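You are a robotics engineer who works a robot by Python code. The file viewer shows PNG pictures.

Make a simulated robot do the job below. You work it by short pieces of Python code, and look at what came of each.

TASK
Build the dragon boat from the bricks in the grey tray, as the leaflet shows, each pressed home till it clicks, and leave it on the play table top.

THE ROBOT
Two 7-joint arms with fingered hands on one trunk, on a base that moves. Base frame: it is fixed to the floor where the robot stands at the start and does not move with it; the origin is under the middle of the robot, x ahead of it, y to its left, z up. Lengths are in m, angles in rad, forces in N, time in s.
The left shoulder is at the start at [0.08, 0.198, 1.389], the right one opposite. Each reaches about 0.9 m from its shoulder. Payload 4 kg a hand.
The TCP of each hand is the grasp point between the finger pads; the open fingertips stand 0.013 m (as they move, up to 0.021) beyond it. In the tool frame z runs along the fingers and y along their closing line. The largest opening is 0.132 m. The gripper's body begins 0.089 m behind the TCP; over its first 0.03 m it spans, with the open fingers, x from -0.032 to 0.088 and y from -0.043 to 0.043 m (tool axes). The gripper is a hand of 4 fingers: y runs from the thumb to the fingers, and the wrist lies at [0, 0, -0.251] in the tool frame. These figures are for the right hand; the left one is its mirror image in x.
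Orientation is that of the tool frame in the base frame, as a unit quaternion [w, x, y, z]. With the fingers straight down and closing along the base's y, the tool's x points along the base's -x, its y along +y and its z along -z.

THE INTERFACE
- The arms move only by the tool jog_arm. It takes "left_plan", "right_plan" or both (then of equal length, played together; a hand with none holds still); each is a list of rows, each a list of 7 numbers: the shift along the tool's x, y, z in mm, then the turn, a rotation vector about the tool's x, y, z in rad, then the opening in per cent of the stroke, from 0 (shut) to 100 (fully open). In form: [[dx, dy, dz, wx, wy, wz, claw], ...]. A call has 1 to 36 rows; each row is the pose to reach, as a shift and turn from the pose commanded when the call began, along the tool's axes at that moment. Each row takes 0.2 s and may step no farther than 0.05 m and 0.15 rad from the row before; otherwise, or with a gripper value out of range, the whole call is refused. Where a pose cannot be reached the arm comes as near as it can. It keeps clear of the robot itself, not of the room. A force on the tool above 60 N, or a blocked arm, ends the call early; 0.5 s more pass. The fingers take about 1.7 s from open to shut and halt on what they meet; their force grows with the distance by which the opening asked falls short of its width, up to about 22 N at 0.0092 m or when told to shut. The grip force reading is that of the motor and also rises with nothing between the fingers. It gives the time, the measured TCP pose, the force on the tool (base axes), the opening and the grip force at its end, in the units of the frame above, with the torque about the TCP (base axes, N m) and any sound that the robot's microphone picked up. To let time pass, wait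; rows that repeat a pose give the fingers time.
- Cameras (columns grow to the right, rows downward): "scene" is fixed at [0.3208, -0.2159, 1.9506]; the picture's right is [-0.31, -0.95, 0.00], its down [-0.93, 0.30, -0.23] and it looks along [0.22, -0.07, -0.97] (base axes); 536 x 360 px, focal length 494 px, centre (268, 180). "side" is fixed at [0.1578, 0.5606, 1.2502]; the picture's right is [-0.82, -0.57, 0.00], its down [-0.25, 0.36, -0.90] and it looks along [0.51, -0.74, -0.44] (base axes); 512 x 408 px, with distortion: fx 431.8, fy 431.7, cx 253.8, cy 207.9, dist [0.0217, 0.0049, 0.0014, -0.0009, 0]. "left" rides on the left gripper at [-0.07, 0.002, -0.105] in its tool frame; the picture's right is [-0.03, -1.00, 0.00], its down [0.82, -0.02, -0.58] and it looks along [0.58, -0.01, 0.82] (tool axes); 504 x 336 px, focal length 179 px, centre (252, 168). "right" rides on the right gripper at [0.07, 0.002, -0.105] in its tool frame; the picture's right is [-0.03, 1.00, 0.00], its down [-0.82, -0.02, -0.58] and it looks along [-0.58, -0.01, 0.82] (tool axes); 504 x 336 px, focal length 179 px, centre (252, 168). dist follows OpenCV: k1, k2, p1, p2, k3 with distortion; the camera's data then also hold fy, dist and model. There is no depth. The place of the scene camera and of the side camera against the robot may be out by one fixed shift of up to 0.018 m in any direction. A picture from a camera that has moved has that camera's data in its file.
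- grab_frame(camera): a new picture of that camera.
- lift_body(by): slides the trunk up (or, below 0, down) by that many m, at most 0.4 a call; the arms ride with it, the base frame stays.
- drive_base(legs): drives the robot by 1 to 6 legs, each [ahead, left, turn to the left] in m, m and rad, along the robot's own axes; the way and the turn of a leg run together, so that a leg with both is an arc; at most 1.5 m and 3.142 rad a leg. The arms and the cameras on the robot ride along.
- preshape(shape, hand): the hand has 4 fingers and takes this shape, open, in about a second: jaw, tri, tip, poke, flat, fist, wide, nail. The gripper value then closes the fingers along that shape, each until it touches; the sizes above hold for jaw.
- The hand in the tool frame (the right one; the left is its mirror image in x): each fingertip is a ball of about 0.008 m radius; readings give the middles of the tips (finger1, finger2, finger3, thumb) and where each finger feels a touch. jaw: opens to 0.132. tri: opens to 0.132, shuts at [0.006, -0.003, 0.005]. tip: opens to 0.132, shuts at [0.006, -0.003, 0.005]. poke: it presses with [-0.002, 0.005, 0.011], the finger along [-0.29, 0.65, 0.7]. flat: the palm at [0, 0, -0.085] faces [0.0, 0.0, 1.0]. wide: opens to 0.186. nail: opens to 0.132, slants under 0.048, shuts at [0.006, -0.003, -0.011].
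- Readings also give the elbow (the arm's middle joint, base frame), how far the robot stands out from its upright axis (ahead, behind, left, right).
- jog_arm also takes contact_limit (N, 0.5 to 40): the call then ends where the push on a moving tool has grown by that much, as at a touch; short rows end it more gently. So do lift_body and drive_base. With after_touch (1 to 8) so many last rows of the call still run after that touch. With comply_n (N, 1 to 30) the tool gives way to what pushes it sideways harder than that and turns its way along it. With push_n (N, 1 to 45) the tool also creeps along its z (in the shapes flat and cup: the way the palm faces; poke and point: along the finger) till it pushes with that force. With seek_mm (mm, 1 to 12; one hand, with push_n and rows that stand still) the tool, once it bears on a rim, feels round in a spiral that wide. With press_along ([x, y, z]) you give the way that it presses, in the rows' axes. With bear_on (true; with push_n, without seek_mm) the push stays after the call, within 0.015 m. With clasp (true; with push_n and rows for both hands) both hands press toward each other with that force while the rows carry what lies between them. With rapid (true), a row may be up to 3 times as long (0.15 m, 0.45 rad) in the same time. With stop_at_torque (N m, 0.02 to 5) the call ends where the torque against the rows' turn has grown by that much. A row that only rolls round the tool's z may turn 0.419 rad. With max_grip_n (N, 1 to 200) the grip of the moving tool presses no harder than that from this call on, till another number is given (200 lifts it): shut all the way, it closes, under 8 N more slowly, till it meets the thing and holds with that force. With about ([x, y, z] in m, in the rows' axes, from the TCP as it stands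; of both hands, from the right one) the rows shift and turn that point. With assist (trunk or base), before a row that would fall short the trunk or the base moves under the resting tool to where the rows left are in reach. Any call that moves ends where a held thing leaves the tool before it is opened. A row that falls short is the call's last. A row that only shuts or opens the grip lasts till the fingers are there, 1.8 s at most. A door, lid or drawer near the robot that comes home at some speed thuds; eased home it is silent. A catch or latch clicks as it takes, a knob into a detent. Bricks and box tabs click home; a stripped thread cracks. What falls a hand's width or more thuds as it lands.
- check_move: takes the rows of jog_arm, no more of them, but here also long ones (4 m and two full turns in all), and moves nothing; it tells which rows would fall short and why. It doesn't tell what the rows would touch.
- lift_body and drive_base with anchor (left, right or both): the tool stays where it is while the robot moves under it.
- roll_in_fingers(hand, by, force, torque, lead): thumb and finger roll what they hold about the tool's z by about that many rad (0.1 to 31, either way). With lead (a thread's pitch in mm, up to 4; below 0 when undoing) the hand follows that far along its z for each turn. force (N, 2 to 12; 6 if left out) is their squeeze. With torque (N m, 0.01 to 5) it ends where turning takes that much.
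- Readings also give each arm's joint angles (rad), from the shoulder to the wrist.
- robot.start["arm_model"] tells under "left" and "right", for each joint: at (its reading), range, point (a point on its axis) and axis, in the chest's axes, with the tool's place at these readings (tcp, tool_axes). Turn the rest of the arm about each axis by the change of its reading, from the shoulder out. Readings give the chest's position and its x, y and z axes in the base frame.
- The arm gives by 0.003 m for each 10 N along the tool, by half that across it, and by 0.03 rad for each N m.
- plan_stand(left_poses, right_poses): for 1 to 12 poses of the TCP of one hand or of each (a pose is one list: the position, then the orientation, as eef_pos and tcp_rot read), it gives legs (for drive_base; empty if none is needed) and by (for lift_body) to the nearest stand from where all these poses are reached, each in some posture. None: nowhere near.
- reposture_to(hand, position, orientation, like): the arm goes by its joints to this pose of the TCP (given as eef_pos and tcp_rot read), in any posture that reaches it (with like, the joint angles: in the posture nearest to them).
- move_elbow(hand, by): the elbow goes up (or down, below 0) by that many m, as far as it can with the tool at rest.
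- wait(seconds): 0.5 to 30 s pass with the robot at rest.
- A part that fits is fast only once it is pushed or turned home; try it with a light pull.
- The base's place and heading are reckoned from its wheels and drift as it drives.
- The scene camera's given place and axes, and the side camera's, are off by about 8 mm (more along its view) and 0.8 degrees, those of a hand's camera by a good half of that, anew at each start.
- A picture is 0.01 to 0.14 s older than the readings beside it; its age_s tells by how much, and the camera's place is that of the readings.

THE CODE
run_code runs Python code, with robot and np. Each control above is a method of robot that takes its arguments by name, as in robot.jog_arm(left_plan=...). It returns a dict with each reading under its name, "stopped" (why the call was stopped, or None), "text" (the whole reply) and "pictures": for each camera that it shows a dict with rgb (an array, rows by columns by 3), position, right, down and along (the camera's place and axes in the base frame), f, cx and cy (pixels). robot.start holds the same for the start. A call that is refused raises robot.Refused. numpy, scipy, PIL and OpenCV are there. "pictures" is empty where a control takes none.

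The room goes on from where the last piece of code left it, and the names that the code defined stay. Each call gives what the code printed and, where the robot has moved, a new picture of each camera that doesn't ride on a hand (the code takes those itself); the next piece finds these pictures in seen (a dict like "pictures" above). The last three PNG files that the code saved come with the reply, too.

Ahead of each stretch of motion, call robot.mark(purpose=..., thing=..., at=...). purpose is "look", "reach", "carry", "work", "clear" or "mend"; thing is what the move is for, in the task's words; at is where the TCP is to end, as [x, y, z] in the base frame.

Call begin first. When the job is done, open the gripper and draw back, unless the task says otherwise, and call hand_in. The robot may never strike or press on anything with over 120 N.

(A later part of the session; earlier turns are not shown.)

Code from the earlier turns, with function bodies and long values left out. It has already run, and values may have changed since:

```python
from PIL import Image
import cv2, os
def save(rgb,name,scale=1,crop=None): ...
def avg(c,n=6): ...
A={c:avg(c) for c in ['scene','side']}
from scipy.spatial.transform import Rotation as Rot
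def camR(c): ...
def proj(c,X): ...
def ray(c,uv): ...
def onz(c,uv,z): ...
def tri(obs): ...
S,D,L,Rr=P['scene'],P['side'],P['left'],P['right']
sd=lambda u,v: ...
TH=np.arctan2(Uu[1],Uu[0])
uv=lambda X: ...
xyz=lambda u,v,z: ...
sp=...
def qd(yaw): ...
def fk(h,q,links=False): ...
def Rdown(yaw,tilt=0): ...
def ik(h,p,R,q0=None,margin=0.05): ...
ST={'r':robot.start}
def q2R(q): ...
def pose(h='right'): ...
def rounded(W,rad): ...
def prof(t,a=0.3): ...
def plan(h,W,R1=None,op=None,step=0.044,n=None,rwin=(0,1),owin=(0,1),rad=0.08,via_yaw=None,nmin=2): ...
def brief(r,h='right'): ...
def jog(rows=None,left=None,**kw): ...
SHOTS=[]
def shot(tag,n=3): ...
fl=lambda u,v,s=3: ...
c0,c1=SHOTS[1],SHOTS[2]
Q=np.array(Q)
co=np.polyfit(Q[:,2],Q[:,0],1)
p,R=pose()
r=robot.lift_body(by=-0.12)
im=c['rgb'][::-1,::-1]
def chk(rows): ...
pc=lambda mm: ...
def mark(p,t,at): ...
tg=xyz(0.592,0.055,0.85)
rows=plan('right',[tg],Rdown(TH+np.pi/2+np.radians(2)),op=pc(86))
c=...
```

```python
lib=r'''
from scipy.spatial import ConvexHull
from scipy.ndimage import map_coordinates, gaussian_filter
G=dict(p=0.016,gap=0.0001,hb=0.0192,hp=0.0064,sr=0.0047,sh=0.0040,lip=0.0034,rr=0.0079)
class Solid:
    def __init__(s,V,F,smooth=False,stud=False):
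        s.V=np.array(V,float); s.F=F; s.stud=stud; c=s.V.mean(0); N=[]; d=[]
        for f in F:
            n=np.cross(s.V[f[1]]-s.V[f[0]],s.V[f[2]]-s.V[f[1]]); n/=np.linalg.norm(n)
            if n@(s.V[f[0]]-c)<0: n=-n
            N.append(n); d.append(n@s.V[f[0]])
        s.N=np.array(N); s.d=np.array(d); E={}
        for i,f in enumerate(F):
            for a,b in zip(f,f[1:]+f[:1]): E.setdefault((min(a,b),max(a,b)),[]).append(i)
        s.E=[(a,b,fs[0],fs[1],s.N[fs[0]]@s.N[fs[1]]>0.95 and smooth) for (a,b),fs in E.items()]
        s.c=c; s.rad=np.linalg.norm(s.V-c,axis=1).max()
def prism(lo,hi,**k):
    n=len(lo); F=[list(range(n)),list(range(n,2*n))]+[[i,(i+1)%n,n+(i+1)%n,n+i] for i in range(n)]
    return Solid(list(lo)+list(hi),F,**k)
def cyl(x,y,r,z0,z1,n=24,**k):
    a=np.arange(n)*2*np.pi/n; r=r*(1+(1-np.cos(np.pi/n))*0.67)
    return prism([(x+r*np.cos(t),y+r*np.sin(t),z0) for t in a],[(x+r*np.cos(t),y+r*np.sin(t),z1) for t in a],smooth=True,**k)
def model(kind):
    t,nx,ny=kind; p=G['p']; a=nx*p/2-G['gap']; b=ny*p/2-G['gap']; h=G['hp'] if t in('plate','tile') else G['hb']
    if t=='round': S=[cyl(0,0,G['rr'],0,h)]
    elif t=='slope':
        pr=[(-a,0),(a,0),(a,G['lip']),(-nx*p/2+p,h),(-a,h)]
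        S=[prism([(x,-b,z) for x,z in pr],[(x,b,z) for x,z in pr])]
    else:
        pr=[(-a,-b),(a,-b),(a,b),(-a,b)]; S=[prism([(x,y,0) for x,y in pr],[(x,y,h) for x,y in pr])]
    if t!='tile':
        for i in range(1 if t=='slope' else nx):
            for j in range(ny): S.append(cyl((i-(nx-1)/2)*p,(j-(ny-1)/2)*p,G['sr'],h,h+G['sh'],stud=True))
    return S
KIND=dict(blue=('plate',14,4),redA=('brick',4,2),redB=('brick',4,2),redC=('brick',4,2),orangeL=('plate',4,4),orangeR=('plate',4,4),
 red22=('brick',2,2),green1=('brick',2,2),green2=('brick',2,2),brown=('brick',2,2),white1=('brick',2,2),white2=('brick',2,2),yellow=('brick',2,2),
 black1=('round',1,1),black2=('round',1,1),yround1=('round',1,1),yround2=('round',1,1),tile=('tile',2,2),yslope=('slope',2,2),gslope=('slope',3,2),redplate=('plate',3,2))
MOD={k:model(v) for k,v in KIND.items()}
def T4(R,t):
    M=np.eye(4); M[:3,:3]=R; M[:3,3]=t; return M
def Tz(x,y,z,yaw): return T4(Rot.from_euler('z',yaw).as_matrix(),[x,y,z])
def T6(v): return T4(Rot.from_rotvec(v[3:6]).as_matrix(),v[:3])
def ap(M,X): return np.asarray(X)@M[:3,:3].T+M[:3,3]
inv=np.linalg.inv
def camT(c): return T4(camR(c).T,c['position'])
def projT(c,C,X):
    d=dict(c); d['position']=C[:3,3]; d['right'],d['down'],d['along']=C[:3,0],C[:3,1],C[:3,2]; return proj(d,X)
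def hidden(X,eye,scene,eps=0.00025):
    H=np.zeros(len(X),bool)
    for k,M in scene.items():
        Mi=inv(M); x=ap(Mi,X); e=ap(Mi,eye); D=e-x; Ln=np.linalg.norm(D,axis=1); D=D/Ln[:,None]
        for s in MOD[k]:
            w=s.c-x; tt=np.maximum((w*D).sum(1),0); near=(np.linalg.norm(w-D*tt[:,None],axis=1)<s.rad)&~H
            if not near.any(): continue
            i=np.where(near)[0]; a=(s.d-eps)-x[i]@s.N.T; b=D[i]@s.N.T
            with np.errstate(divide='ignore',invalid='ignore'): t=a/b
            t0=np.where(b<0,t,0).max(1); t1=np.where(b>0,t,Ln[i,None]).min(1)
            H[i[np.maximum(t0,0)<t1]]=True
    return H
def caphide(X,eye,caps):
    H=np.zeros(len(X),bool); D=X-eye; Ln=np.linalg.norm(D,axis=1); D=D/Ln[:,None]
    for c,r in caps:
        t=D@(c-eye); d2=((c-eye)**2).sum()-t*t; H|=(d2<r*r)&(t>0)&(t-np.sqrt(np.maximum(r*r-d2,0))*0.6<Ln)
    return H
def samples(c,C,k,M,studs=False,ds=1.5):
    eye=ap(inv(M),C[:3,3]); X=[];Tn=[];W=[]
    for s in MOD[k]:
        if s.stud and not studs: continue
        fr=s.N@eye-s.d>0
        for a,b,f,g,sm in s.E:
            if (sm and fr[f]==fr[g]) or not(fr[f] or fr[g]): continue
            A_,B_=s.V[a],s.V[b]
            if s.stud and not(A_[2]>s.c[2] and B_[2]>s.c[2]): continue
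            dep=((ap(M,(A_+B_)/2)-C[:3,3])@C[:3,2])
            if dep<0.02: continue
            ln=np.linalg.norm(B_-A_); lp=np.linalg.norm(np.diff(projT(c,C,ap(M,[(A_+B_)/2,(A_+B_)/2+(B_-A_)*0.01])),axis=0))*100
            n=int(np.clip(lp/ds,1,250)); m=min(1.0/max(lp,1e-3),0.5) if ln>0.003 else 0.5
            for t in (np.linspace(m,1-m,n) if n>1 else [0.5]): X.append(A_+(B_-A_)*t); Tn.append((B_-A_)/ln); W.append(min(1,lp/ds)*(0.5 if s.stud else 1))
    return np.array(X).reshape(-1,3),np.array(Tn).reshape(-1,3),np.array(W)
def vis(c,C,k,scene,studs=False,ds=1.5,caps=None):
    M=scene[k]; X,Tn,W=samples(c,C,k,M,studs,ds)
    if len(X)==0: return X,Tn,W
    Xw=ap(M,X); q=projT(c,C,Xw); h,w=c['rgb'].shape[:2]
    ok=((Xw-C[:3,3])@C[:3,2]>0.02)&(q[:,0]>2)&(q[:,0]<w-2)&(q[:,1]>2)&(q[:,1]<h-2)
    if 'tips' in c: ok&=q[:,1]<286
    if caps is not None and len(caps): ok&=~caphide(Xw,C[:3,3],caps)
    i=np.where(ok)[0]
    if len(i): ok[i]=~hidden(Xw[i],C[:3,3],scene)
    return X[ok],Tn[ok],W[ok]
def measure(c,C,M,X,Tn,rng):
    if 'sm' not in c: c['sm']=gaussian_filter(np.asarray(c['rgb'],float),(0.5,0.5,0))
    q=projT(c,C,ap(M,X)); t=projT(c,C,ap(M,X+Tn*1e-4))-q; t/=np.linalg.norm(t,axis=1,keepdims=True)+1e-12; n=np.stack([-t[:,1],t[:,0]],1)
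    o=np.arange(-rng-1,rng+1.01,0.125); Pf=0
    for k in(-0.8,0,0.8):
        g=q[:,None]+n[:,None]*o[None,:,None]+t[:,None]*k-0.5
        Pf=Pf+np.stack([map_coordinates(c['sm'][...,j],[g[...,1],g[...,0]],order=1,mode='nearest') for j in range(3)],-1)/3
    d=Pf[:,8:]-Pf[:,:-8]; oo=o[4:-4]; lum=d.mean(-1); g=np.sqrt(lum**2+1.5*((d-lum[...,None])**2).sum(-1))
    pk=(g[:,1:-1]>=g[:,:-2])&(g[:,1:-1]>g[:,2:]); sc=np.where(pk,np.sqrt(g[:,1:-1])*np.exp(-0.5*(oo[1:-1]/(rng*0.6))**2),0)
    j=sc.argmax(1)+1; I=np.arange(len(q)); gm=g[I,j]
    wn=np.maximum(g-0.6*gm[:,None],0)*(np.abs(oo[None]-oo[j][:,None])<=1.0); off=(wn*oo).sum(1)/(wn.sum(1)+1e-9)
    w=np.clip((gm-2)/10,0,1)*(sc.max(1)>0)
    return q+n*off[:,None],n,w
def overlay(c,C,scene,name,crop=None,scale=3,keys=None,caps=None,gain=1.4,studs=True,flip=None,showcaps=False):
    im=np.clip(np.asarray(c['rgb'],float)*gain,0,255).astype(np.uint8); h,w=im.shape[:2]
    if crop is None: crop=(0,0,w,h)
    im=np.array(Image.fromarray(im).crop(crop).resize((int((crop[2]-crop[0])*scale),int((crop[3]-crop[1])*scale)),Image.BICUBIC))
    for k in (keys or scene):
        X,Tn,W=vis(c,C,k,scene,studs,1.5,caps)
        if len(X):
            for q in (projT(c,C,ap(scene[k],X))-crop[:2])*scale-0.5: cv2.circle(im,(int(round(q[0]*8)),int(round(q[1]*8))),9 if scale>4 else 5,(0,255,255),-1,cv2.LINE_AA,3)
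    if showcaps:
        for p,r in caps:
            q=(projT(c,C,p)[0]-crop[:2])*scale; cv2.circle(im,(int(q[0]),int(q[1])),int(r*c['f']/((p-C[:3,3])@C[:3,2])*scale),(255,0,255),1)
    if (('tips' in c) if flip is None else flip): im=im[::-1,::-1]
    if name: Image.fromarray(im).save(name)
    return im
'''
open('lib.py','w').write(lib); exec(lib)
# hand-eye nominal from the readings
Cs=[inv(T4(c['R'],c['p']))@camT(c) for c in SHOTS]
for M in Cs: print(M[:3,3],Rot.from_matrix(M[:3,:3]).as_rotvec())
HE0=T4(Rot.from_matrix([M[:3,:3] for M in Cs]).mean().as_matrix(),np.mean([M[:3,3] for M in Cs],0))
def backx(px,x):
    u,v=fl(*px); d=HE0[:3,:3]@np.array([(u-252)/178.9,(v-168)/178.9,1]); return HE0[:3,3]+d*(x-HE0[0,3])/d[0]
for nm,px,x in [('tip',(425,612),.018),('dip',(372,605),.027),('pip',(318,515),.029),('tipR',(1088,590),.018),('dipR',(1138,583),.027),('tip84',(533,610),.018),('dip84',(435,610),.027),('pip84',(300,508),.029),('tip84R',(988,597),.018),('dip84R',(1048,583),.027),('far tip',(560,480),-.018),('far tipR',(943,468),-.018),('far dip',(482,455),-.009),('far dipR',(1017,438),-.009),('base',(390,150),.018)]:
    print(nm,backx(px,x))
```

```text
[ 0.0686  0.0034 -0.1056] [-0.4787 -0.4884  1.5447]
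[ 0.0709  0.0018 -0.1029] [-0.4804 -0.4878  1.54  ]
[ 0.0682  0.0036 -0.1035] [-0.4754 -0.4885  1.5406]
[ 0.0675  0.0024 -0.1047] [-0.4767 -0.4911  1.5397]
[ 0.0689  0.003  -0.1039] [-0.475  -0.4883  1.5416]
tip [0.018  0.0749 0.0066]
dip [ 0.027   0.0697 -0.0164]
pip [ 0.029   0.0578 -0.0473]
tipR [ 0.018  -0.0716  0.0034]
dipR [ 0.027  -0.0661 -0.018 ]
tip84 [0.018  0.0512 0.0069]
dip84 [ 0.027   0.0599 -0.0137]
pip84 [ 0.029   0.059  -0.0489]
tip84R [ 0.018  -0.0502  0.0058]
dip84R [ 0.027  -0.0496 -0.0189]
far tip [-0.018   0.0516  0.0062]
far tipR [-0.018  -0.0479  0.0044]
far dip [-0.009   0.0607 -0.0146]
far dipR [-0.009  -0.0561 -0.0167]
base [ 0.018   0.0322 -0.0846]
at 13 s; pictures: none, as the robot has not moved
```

```python
lib2=r'''
def fingercaps(c,C,HEx=None):
    Tt=C@inv(HE0 if HEx is None else HEx); caps=[]
    for t in c['tips']:
        t=np.array(t); sg=np.sign(t[1]) if abs(t[1])>0.012 else None
        i=c['tips'].index(list(t)) if isinstance(c['tips'],list) else 0
        sy=1 if i<2 else -1; sx=1 if i in(0,3) else -1
        ay=t[1]*sy
        pip=np.array([(t[0]+sx*0.018*1.2)/2.2,sy*np.interp(ay,[0.0,0.024,0.05,0.074],[0.04,0.05,0.059,0.058]),-0.048+min(0,t[2]-0.005)*0.5]); base=np.array([sx*0.018,sy*0.03,-0.09])
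        dip=t+(pip-t)*0.38+np.array([0,sy*0.004,0])
        for a,b,r0,r1 in((t,dip,0.0092,0.0125),(dip,pip,0.0125,0.0145),(pip,base,0.0155,0.0175)):
            for s in np.linspace(0,1,7): caps.append((ap(Tt,a+(b-a)*s),r0+(r1-r0)*s))
    return caps
def solve(views,x0,build,prior,rngs=(4,3,2,1.5,1.2),studs=False,ds=1.5,verbose=True,sig=0.3):
    # views: list of (cam,keys); build(x)->(list of C, list of scene dicts)
    x=np.array(x0,float)
    for rng in rngs:
        Cs,Sc=build(x); obs=[]
        for i,(c,keys) in enumerate(views):
            caps=fingercaps(c,Cs[i]) if 'tips' in c else None
            for k in keys:
                X,Tn,W=vis(c,Cs[i],k,Sc[i],studs,ds,caps)
                if len(X)<3: continue
                q,n,w=measure(c,Cs[i],Sc[i][k],X,Tn,rng); obs.append((i,k,X,q,n,np.sqrt(w*W)))
        def raw(x):
            Cs,Sc=build(x)
            return np.concatenate([((projT(views[i][0],Cs[i],ap(Sc[i][k],X))-q)*n).sum(1) for i,k,X,q,n,w in obs])
        w0=np.concatenate([o[5] for o in obs]); s_=max(0.35,rng*0.3)
        r=raw(x); pr=prior(x); J=np.zeros((len(r),len(x))); Jp=np.zeros((len(pr),len(x)))
        for j in range(len(x)):
            y=x.copy(); y[j]+=1e-5; J[:,j]=(raw(y)-r)/1e-5; Jp[:,j]=(prior(y)-pr)/1e-5
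        dx=np.zeros(len(x))
        for it in range(8):
            e=r+J@dx; w=w0/np.sqrt(1+(e/s_)**2)/(sig*3)
            Aa=np.vstack([J*w[:,None],Jp]); dx=np.linalg.lstsq(Aa,-np.r_[r*w,pr],rcond=None)[0]
        x=x+dx
    e=raw(x); cov=np.linalg.pinv(Aa.T@Aa); info={}; j=0
    for i,k,X,q,n,w in obs:
        ee=e[j:j+len(X)][w>0.5]; j+=len(X); info[(i,k)]=(len(ee),np.median(np.abs(ee)) if len(ee) else 9)
    if verbose: print('pts',int((w0>0.5).sum()),'med|e| %.3f'%np.median(np.abs(e[w0>0.5])),'inl %.2f'%np.mean(np.abs(e[w0>0.5])<0.5))
    return x,np.sqrt(np.diag(cov)),info
'''
open('lib2.py','w').write(lib2); exec(lib2)
ed=dict(blue=((429,595),(703,558)),redA=((778,290),(848,270)),redB=((693,366),(718,432)),redC=((804,396),(878,393)),orangeL=((277,588),(340,630)),orangeR=((752,576),(829,583)),red22=((277,705),(302,681)),redplate=((397,656),(411,712)),yellow=((391,323),(427,311)),green1=((502,327),(530,302)),white1=((592,290),(629,296)),white2=((649,314),(674,290)),brown=((477,495),(518,497)),green2=((574,486),(609,475)),gslope=((707,462),(765,467)),yslope=((851,453),(814,463)),tile=((848,559),(872,531)))
ZF=0.760; PP={}
for k,p in sp.items():
    X=onz(S,(p[0]/3-3.3,p[1]/3-.3),ZF+(0.004 if KIND[k][0] in('plate','tile') else 0.011))[0]; yaw=0
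    if k in ed:
        a,b=onz(S,np.array(ed[k])/3,0.775); yaw=np.arctan2(*(b-a)[1::-1])
    PP[k]=np.array([X[0],X[1],yaw])
mk=lambda PP,z:{k:Tz(v[0],v[1],z,v[2]) for k,v in PP.items()}
cS=dict(S,rgb=A['scene1']); cS0=dict(S,rgb=A['scene']); cD=dict(D,rgb=A['side']); cL=dict(L,rgb=A['left'])
c=SHOTS[4]; overlay(c,camT(c),mk(PP,ZF),'a.png',caps=fingercaps(c,camT(c)),showcaps=True,studs=False)
overlay(cL,camT(cL),mk(PP,ZF),'b.png',(190,0,504,170),5,studs=False)
overlay(cD,camT(cD),mk(PP,ZF),'c.png',(80,165,390,335),5,studs=False)
```

```text
at 13 s; pictures: a.png, b.png, c.png
```

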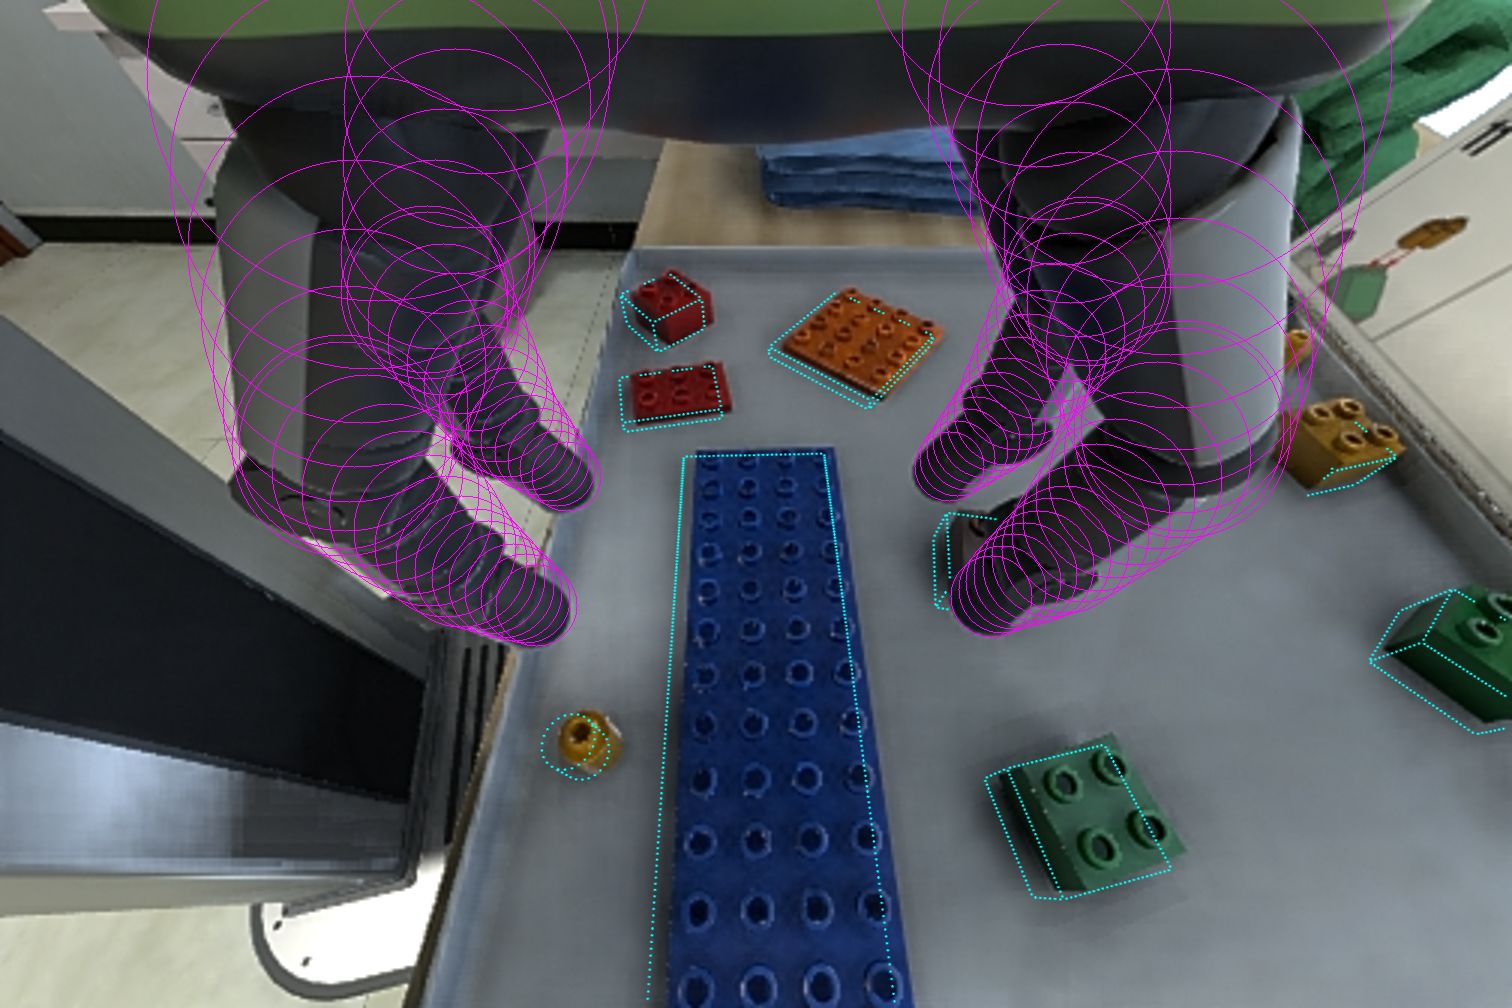

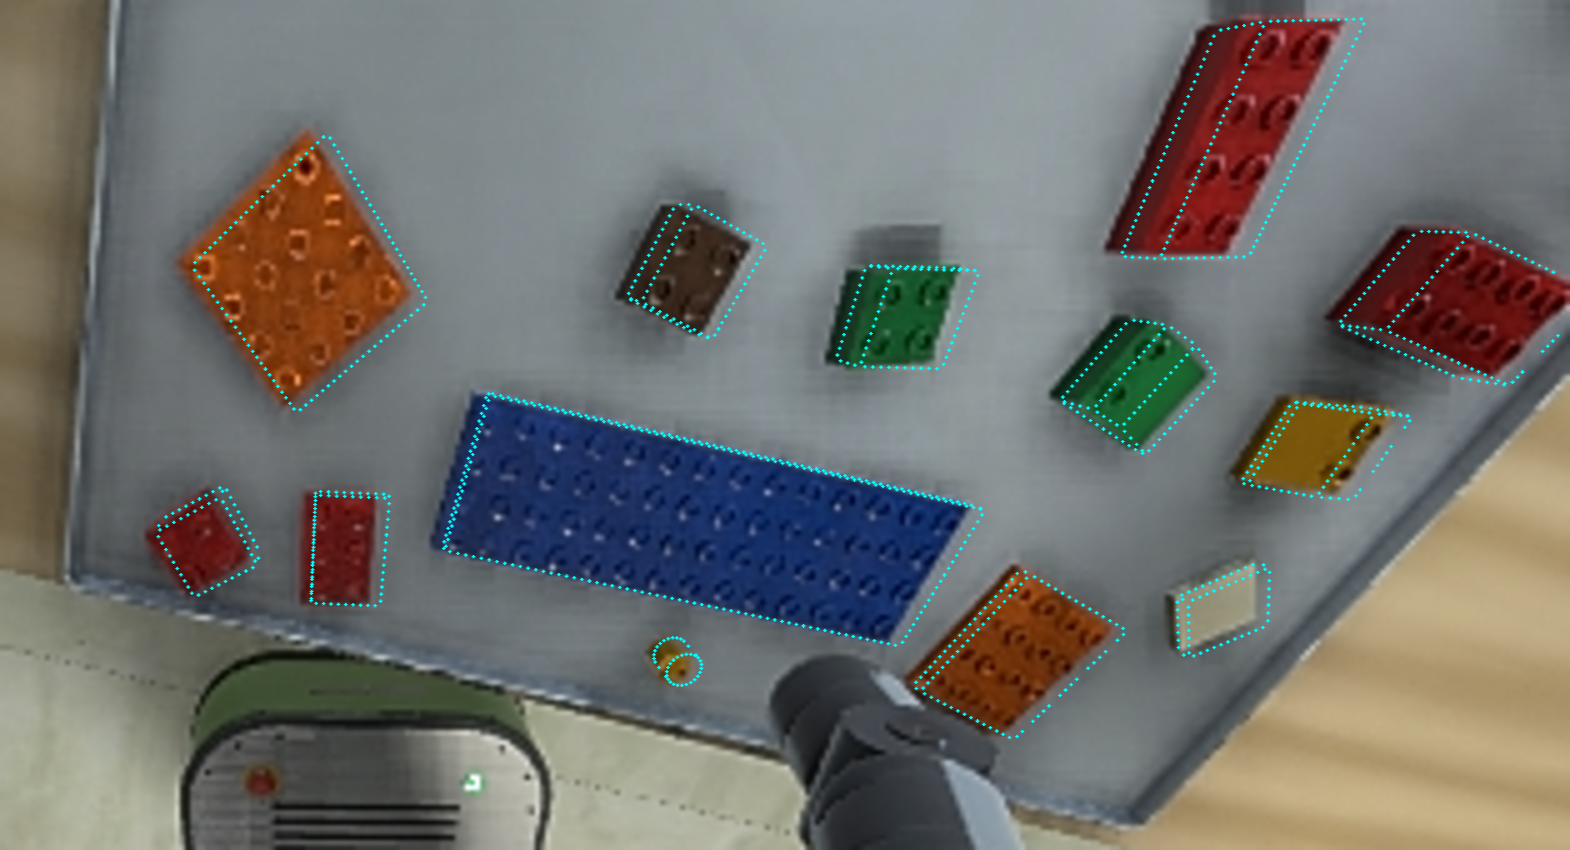

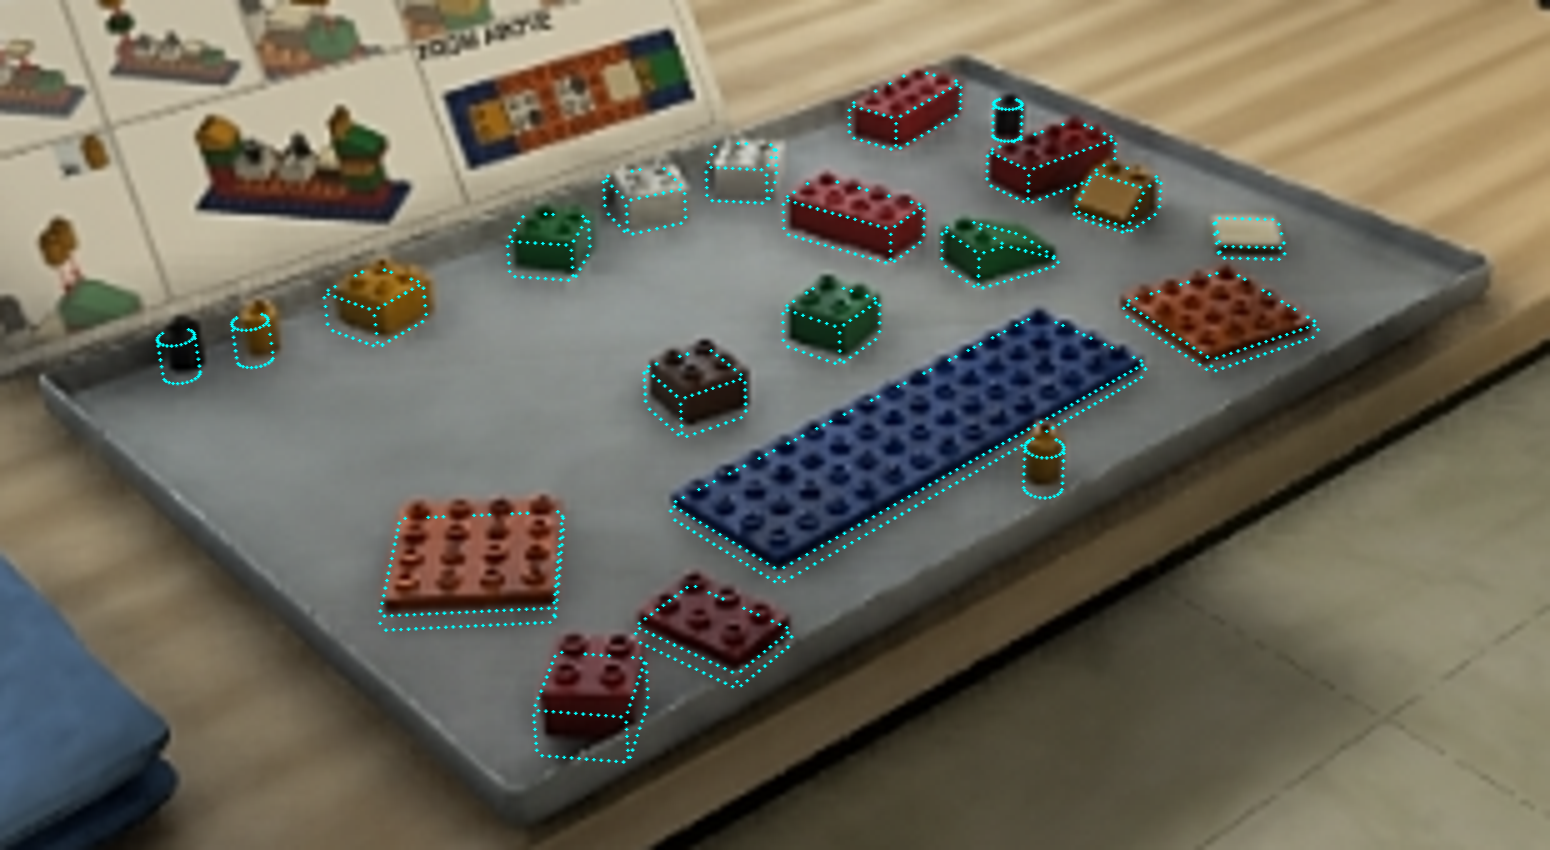

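```python
def gradmag(c):
    if 'gm' not in c:
        s=gaussian_filter(np.asarray(c['rgb'],float),(0.7,0.7,0)); gy,gx=np.gradient(s,axis=(0,1)); c['gm']=(gx,gy)
    return c['gm']
def coarse(c,C,scene,keys,R=8,st=0.5):
    gx,gy=gradmag(c); caps=fingercaps(c,C) if 'tips' in c else None; Q=[];N=[]
    for k in keys:
        X,Tn,W=vis(c,C,k,scene,False,2.0,caps)
        if len(X)==0: continue
        q=projT(c,C,ap(scene[k],X)); t=projT(c,C,ap(scene[k],X+Tn*1e-4))-q; t/=np.linalg.norm(t,axis=1,keepdims=True); Q.append(q); N.append(np.stack([-t[:,1],t[:,0]],1))
    Q=np.vstack(Q); N=np.vstack(N); best=(-1,0,0)
    for dx in np.arange(-R,R+.01,st):
        for dy in np.arange(-R,R+.01,st):
            g=[Q[:,1]+dy-.5,Q[:,0]+dx-.5]
            d=np.stack([map_coordinates(gx[...,j],g,order=1)*N[:,0]+map_coordinates(gy[...,j],g,order=1)*N[:,1] for j in range(3)],1)
            lum=d.mean(1); s=np.sqrt(np.sqrt(lum**2+1.5*((d-lum[:,None])**2).sum(1))).mean()
            if s>best[0]: best=(s,dx,dy)
    return best[1:],Q.mean(0)
ALL=list(KIND)
cams=[cS0,cD,cL,SHOTS[0],SHOTS[1],SHOTS[4]]
CC=[]
for c in cams:
    C=camT(c); (dx,dy),_=coarse(c,C,mk(PP,ZF),ALL); dep=(0.77-C[2,3])/C[2,2] if abs(C[2,2])>0.4 else 0.4
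    C=C@T6([-dx/c['f']*dep,-dy/c['f']*dep,0,0,0,0]); 
    x,sg,info=solve([(c,ALL)],np.zeros(6),lambda x:([C@T6(x)],[mk(PP,ZF)]),lambda x:x/np.array([.01,.01,.01,.02,.02,.02]),rngs=(4,3,2,2))
    CC.append(C@T6(x)); print(dx,dy,x)
def bundle(cams,CC,PP,rngs,sigC=None,keys=None):
    n=len(cams); P0=np.array([PP[k] for k in ALL])
    def build(x):
        sc={k:Tz(P0[i,0]+x[6*n+3*i],P0[i,1]+x[6*n+3*i+1],ZF,P0[i,2]+x[6*n+3*i+2]) for i,k in enumerate(ALL)}
        return [CC[i]@T6(x[6*i:6*i+6]) for i in range(n)],[sc]*n
    pr=np.r_[np.tile([.02]*3+[.04]*3,n),np.tile([.004,.004,.08],len(ALL))]
    x,sg,info=solve([(c,ALL) for c in cams],np.zeros(len(pr)),build,lambda x:x/pr,rngs=rngs)
    Cs,Sc=build(x); return Cs,{k:P0[i]+x[6*n+3*i:6*n+3*i+3] for i,k in enumerate(ALL)},info
import time; t0=time.time()
CC,PP,info=bundle(cams,CC,PP,(3,2,1.5,1.2,1.2)); print(time.time()-t0)
for c,C in zip(cams,CC):
    M=inv(camT(c))@C; print(C[:3,3]-c['position'],Rot.from_matrix(M[:3,:3]).as_rotvec())
c=SHOTS[4]; overlay(c,CC[5],mk(PP,ZF),'a.png',(0,0,330,260),4.5,caps=fingercaps(c,CC[5]))
c=SHOTS[1]; overlay(c,CC[4],mk(PP,ZF),'b.png',(110,0,430,90),5,caps=fingercaps(c,CC[4]))
overlay(cD,CC[1],mk(PP,ZF),'c.png',(80,165,390,335),5,studs=False)
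```

```text
pts 1381 med|e| 0.257 inl 0.80
3.5 0.5 [ 0.0023  0.0022 -0.0015  0.002  -0.0014 -0.0004]
pts 1174 med|e| 0.253 inl 0.76
0.5 -1.0 [ 0.0046  0.0049 -0.0123  0.0053 -0.004  -0.0042]
pts 1239 med|e| 0.294 inl 0.73
-3.0 -0.5 [-0.0036 -0.0002 -0.0003  0.0015  0.0007  0.0042]
pts 740 med|e| 0.257 inl 0.78
2.5 2.0 [-0.0006 -0.0018 -0.005   0.0018 -0.001   0.0066]
pts 634 med|e| 0.370 inl 0.62
1.5 3.0 [-0.001   0.0077 -0.0053  0.0107 -0.0015  0.0066]
pts 923 med|e| 0.298 inl 0.62
-4.5 2.0 [-0.0026  0.0013 -0.0012  0.005   0.0088  0.0043]
pts 6016 med|e| 0.161 inl 0.89
11.572011947631836
[0.0006 0.0071 0.0063] [ 0.0012 -0.0004 -0.0012]
[-0.0142  0.0134  0.0021] [ 0.0046 -0.0045 -0.0039]
[-0.0013 -0.0042  0.0039] [ 0.0035 -0.0009  0.0026]
[-0.0082 -0.0055  0.004 ] [ 0.0068 -0.0033  0.0039]
[-0.0056 -0.0048  0.0037] [0.015  0.0012 0.0079]
[-0.005  -0.0019  0.0006] [0.0007 0.0058 0.0023]
at 13 s; pictures: a.png, b.png, c.png
```

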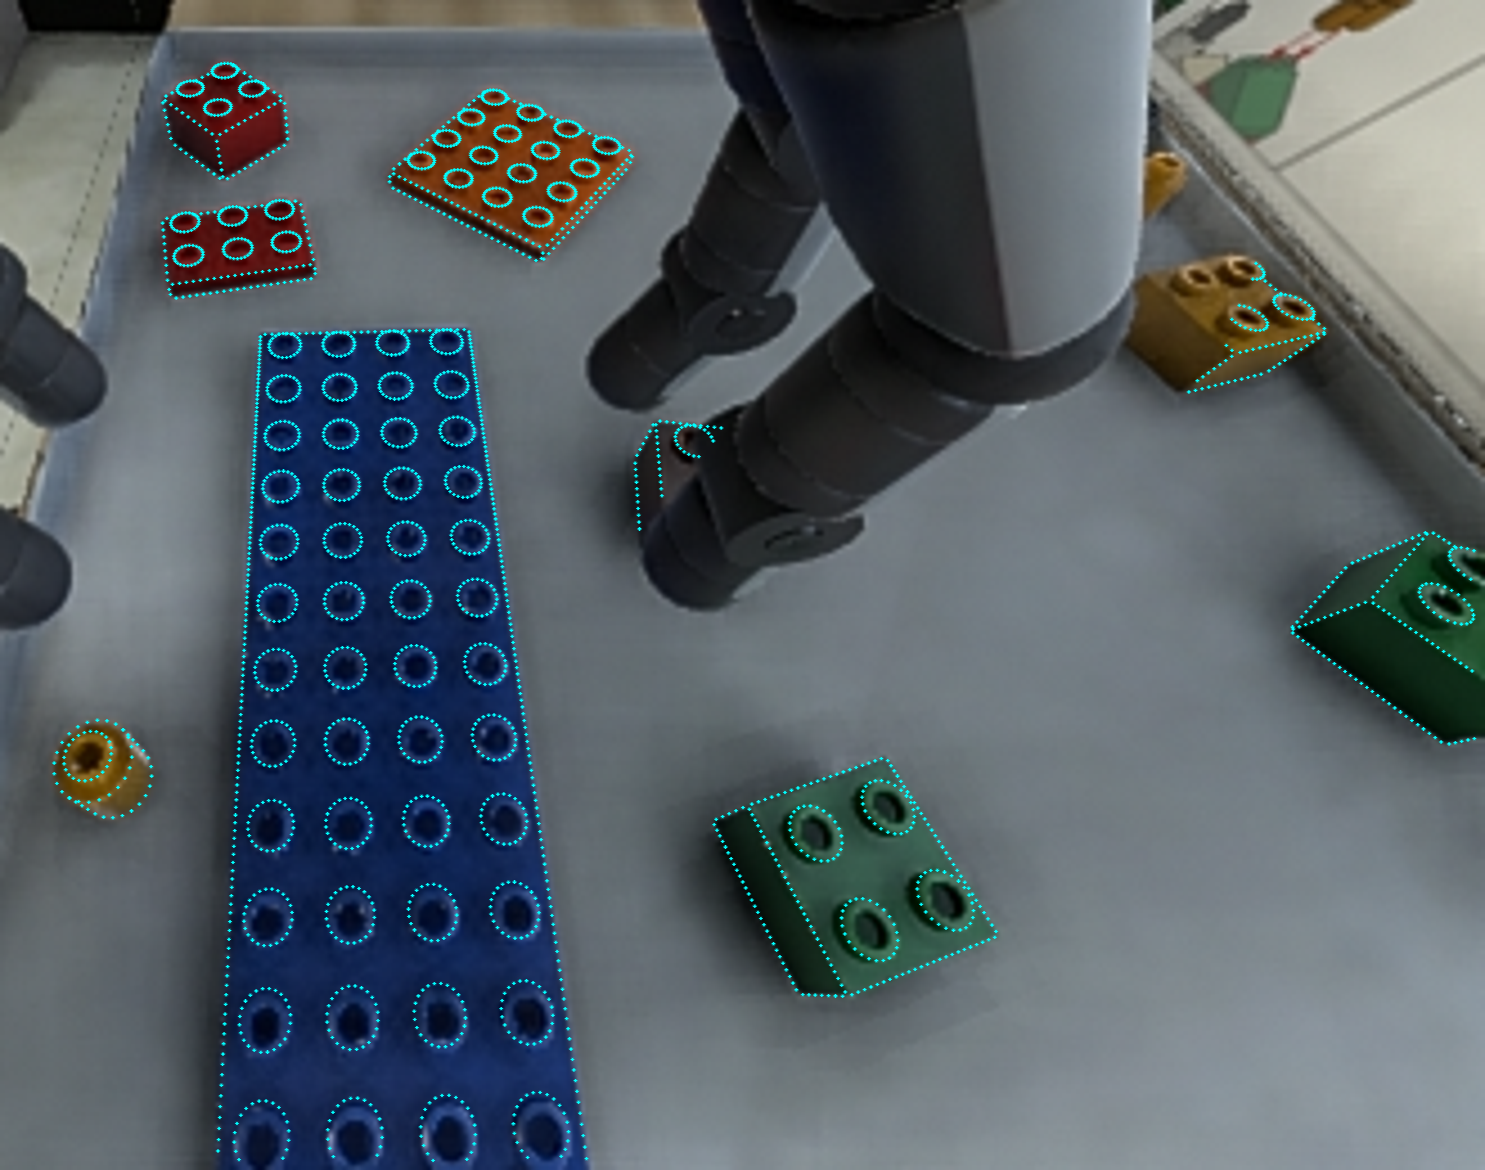

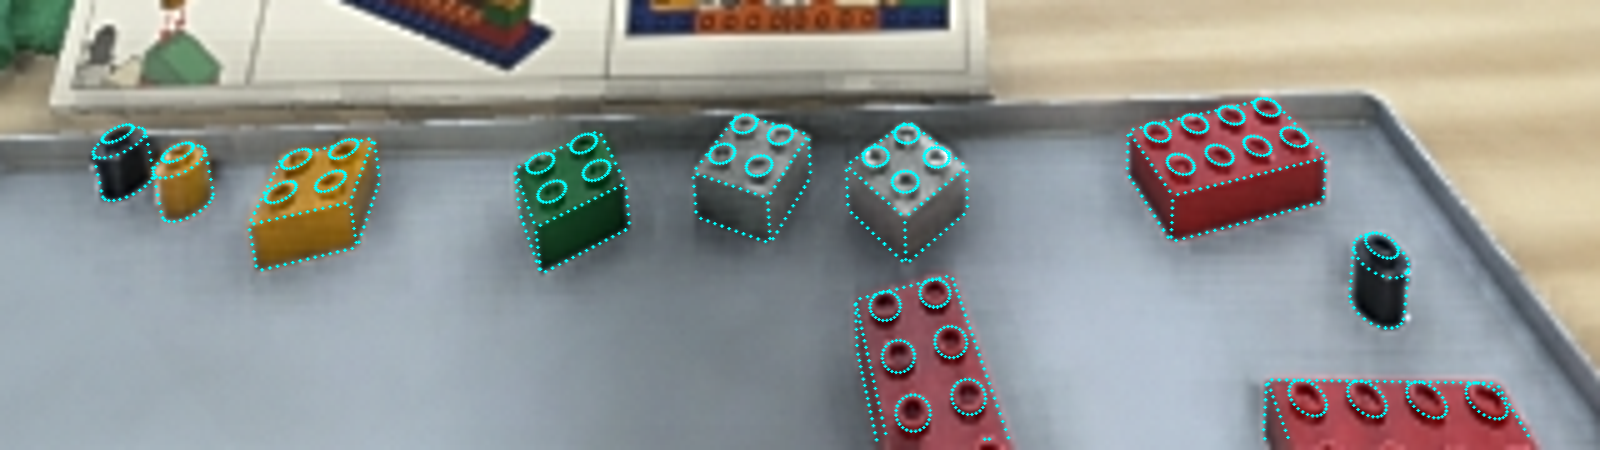

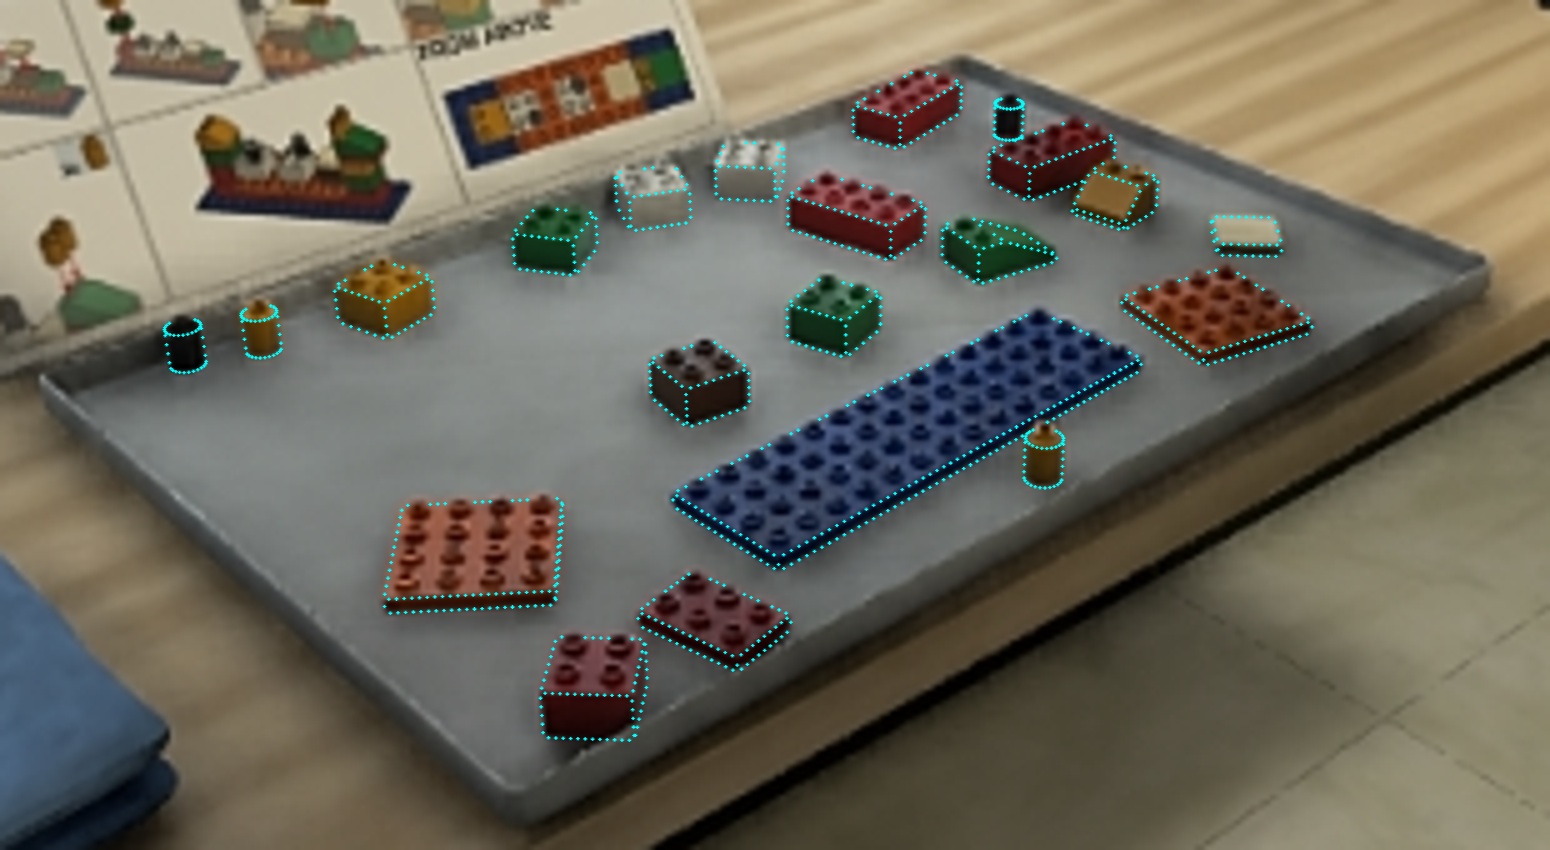

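```python
c=SHOTS[4]
Wd=camT(c)@inv(CC[5])     # map -> robot frame as seen from this picture
b0=np.r_[PP['blue'][:2],ZF]; dlt=ap(Wd,b0)-b0; dyaw=Rot.from_matrix(Wd[:3,:3]).as_rotvec(); print(dlt,dyaw)
PP0={k:v.copy() for k,v in PP.items()}; ZF0=ZF
Rz=Rot.from_euler('z',dyaw[2]).as_matrix()
for k in PP: 
    X=Rz@(np.r_[PP0[k][:2],ZF0]-b0)+b0+dlt; PP[k]=np.array([X[0],X[1],PP0[k][2]+dyaw[2]])
ZF=ZF0+dlt[2]
for k in PP: print(k,uv(np.r_[PP[k][:2],ZF]),round(np.degrees(PP[k][2]-TH),1))
def fsph(tips):
    out=[]
    for i,t in enumerate(tips):
        t=np.array(t); sy=1 if i<2 else -1; sx=1 if i in(0,3) else -1; ay=t[1]*sy
        pip=np.array([(t[0]+sx*0.018*1.2)/2.2,sy*np.interp(ay,[0.0,0.024,0.05,0.074],[0.04,0.05,0.059,0.058]),-0.048+min(0,t[2]-0.005)*0.5]); dip=t+(pip-t)*0.38+np.array([0,sy*0.004,0])
        for a,b,r0,r1 in((t,dip,0.008,0.0108),(dip,pip,0.0108,0.013)):
            for s in np.linspace(0,1,7): out.append((a+(b-a)*s,r0+(r1-r0)*s))
    return np.array([o[0] for o in out]),np.array([o[1] for o in out])
def jawtips(g): y=g/2+0.008; return [[.018,y,.005],[-.018,y,.005],[-.018,-y,.005],[.018,-y,.005]]
def clearance(Tt,tips,scene,skip=()):
    X,r=fsph(tips); X=ap(Tt,X); res={}
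    for k,M in scene.items():
        if k in skip: continue
        x=ap(inv(M),X); best=9
        for s in MOD[k]:
            lo,hi=s.V.min(0),s.V.max(0)
            if len(s.V)>12:
                d=np.hypot(np.maximum(np.linalg.norm(x[:,:2]-s.c[:2],axis=1)-(hi[0]-lo[0])/2,0),np.maximum(np.maximum(lo[2]-x[:,2],x[:,2]-hi[2]),0))
            else: d=np.linalg.norm(np.maximum(np.maximum(lo-x,x-hi),0),axis=1)
            best=min(best,(d-r).min())
        res[k]=best
    return [(k,round(res[k]*1000,1)) for k in sorted(res,key=res.get)[:3]]
sc=mk(PP,ZF); yb=PP['blue'][2]+np.pi
for s in np.arange(-0.06,0.061,0.01):
    X=ap(sc['blue'],[-s,0,0.013]); print(round(s,3),uv(X),clearance(T4(Rdown(yb),X),jawtips(0.074),sc,['blue']))
```

```text
[ 0.0062  0.0017 -0.0006] [-0.0006 -0.0061 -0.0014]
blue [0.599  0.0363 0.7594] -88.0
redA [ 0.8478 -0.1931  0.7594] -77.1
redB [ 0.7632 -0.0762  0.7594] -167.0
redC [ 0.7439 -0.2023  0.7594] -93.2
orangeL [0.6488 0.2293 0.7594] -127.9
orangeR [ 0.5785 -0.1392  0.7594] -103.0
red22 [0.543  0.2491 0.7594] -45.4
green1 [0.8443 0.0539 0.7594] -56.3
green2 [0.6905 0.0041 0.7594] -73.0
brown [0.6851 0.0889 0.7594] -97.7
white1 [ 0.8519 -0.0131  0.7594] -113.4
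white2 [ 0.8428 -0.0716  0.7594] -48.7
yellow [0.8474 0.1496 0.7594] -75.1
black1 [0.8697 0.2399 0.7594] 12.4
black2 [ 0.7987 -0.2251  0.7594] 12.1
yround1 [0.8585 0.208  0.7594] 12.2
yround2 [0.5395 0.0219 0.7594] 12.2
tile [ 0.6217 -0.2164  0.7594] -44.7
yslope [ 0.6904 -0.1934  0.7594] 98.6
gslope [ 0.692  -0.1084  0.7594] -100.6
redplate [0.552  0.188  0.7594] 191.5
-0.06 [ 0.6011 -0.0237  0.7724] [('green2', np.float64(12.2)), ('yround2', np.float64(13.1)), ('gslope', np.float64(39.3))]
-0.05 [ 0.6008 -0.0137  0.7724] [('yround2', np.float64(4.0)), ('green2', np.float64(9.9)), ('gslope', np.float64(48.1))]
-0.04 [ 0.6004 -0.0037  0.7724] [('yround2', np.float64(-4.0)), ('green2', np.float64(8.7)), ('brown', np.float64(50.6))]
-0.03 [0.6001 0.0063 0.7724] [('yround2', np.float64(-7.3)), ('green2', np.float64(12.1)), ('brown', np.float64(41.1))]
-0.02 [0.5997 0.0163 0.7724] [('yround2', np.float64(-3.6)), ('green2', np.float64(11.3)), ('brown', np.float64(31.9))]
-0.01 [0.5994 0.0263 0.7724] [('yround2', np.float64(0.6)), ('green2', np.float64(9.0)), ('brown', np.float64(23.1))]
0.0 [0.599  0.0363 0.7724] [('yround2', np.float64(-6.3)), ('green2', np.float64(9.6)), ('brown', np.float64(15.2))]
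0.01 [0.5986 0.0463 0.7724] [('yround2', np.float64(-6.8)), ('brown', np.float64(9.3)), ('green2', np.float64(14.4))]
0.02 [0.5983 0.0562 0.7724] [('yround2', np.float64(-0.6)), ('brown', np.float64(7.5)), ('green2', np.float64(21.8))]
0.03 [0.5979 0.0662 0.7724] [('yround2', np.float64(8.1)), ('brown', np.float64(8.9)), ('green2', np.float64(30.2))]
0.04 [0.5976 0.0762 0.7724] [('brown', np.float64(10.4)), ('yround2', np.float64(17.4)), ('green2', np.float64(39.3))]
0.05 [0.5972 0.0862 0.7724] [('brown', np.float64(8.0)), ('yround2', np.float64(27.1)), ('green2', np.float64(48.6))]
0.06 [0.5969 0.0962 0.7724] [('brown', np.float64(8.0)), ('yround2', np.float64(36.8)), ('redplate', np.float64(48.9))]
at 13 s; pictures: none, as the robot has not moved
```

```python
X=ap(sc['blue'],[-0.036,0,0.013+0.012])
p,R=pose()
rows=plan('right',[[X[0],X[1],X[2]+0.03],X],Rdown(yb),op=pc(75),step=0.02,owin=(0,0.6),rwin=(0,0.7))
mark('reach','blue plate',X-[0,0,0.012])
jog(rows); print('target',X)
c=shot('low blue',4)
def fitcam(c,scene,keys,C=None,R=6,show=True,studs=False):
    C=camT(c)@DH if C is None else C
    if R:
        (dx,dy),qm=coarse(c,C,scene,keys,R,0.75); dep=0.14
        C=C@T6([-dx/c['f']*dep,-dy/c['f']*dep,0,0,0,0])
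    x,sg,info=solve([(c,keys)],np.zeros(6),lambda x:([C@T6(x)],[scene]),lambda x:x/np.array([.004,.004,.004,.01,.01,.01]),rngs=(4,3,2,1.5,1.2),studs=studs,verbose=show)
    c['C']=C@T6(x); c['sg']=sg; M=inv(camT(c))@c['C']
    if show: print('cam dev (cam axes)',M[:3,3],Rot.from_matrix(M[:3,:3]).as_rotvec(),'sg',sg)
    return c['C']
DH=np.eye(4)
fitcam(SHOTS[4],sc,ALL); C=fitcam(c,sc,ALL)
overlay(c,C,sc,'a.png',caps=fingercaps(c,C))
print('blue in tool',(HE0@inv(C)@sc['blue']))
```

```text
t 14.2 stop None | pos [ 0.6007 -0.0559  0.7847] uvz [0.5989 0.0728 0.7847] yaw-TH 91.94 z [-0.0013  0.0015 -1.    ] | F [-0.5, -0.3, 0.6] M [0.0, -0.01, 0.0] gap 0.0754 grip 0.1
    right_fingertips: [[0.018, 0.0453, 0.0053], [-0.0181, 0.0445, 0.0065], [-0.0179, -0.0446, 0.0065], [0.0182, -0.046, 0.0047]]
    right joints allow a turn about the tool's z of: [3.665, -2.793]
target [ 0.5995 -0.0562  0.7844]
pts 913 med|e| 0.154 inl 0.89
cam dev (cam axes) [-0.0012  0.0001  0.    ] [0.0006 0.0049 0.0034] sg [0.0002 0.0003 0.0002 0.0013 0.0009 0.0006]
pts 1019 med|e| 0.188 inl 0.89
cam dev (cam axes) [ 0.001  -0.0012  0.0003] [0.0045 0.0039 0.0028] sg [0.0001 0.0001 0.0001 0.0006 0.0006 0.0004]
blue in tool [[ 1.     -0.001   0.0002  0.0372]
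 [-0.001  -1.      0.0052  0.0006]
 [ 0.0002 -0.0052 -1.      0.0245]
 [ 0.      0.      0.      1.    ]]
at 14 s; pictures: scene, side, a.png
```

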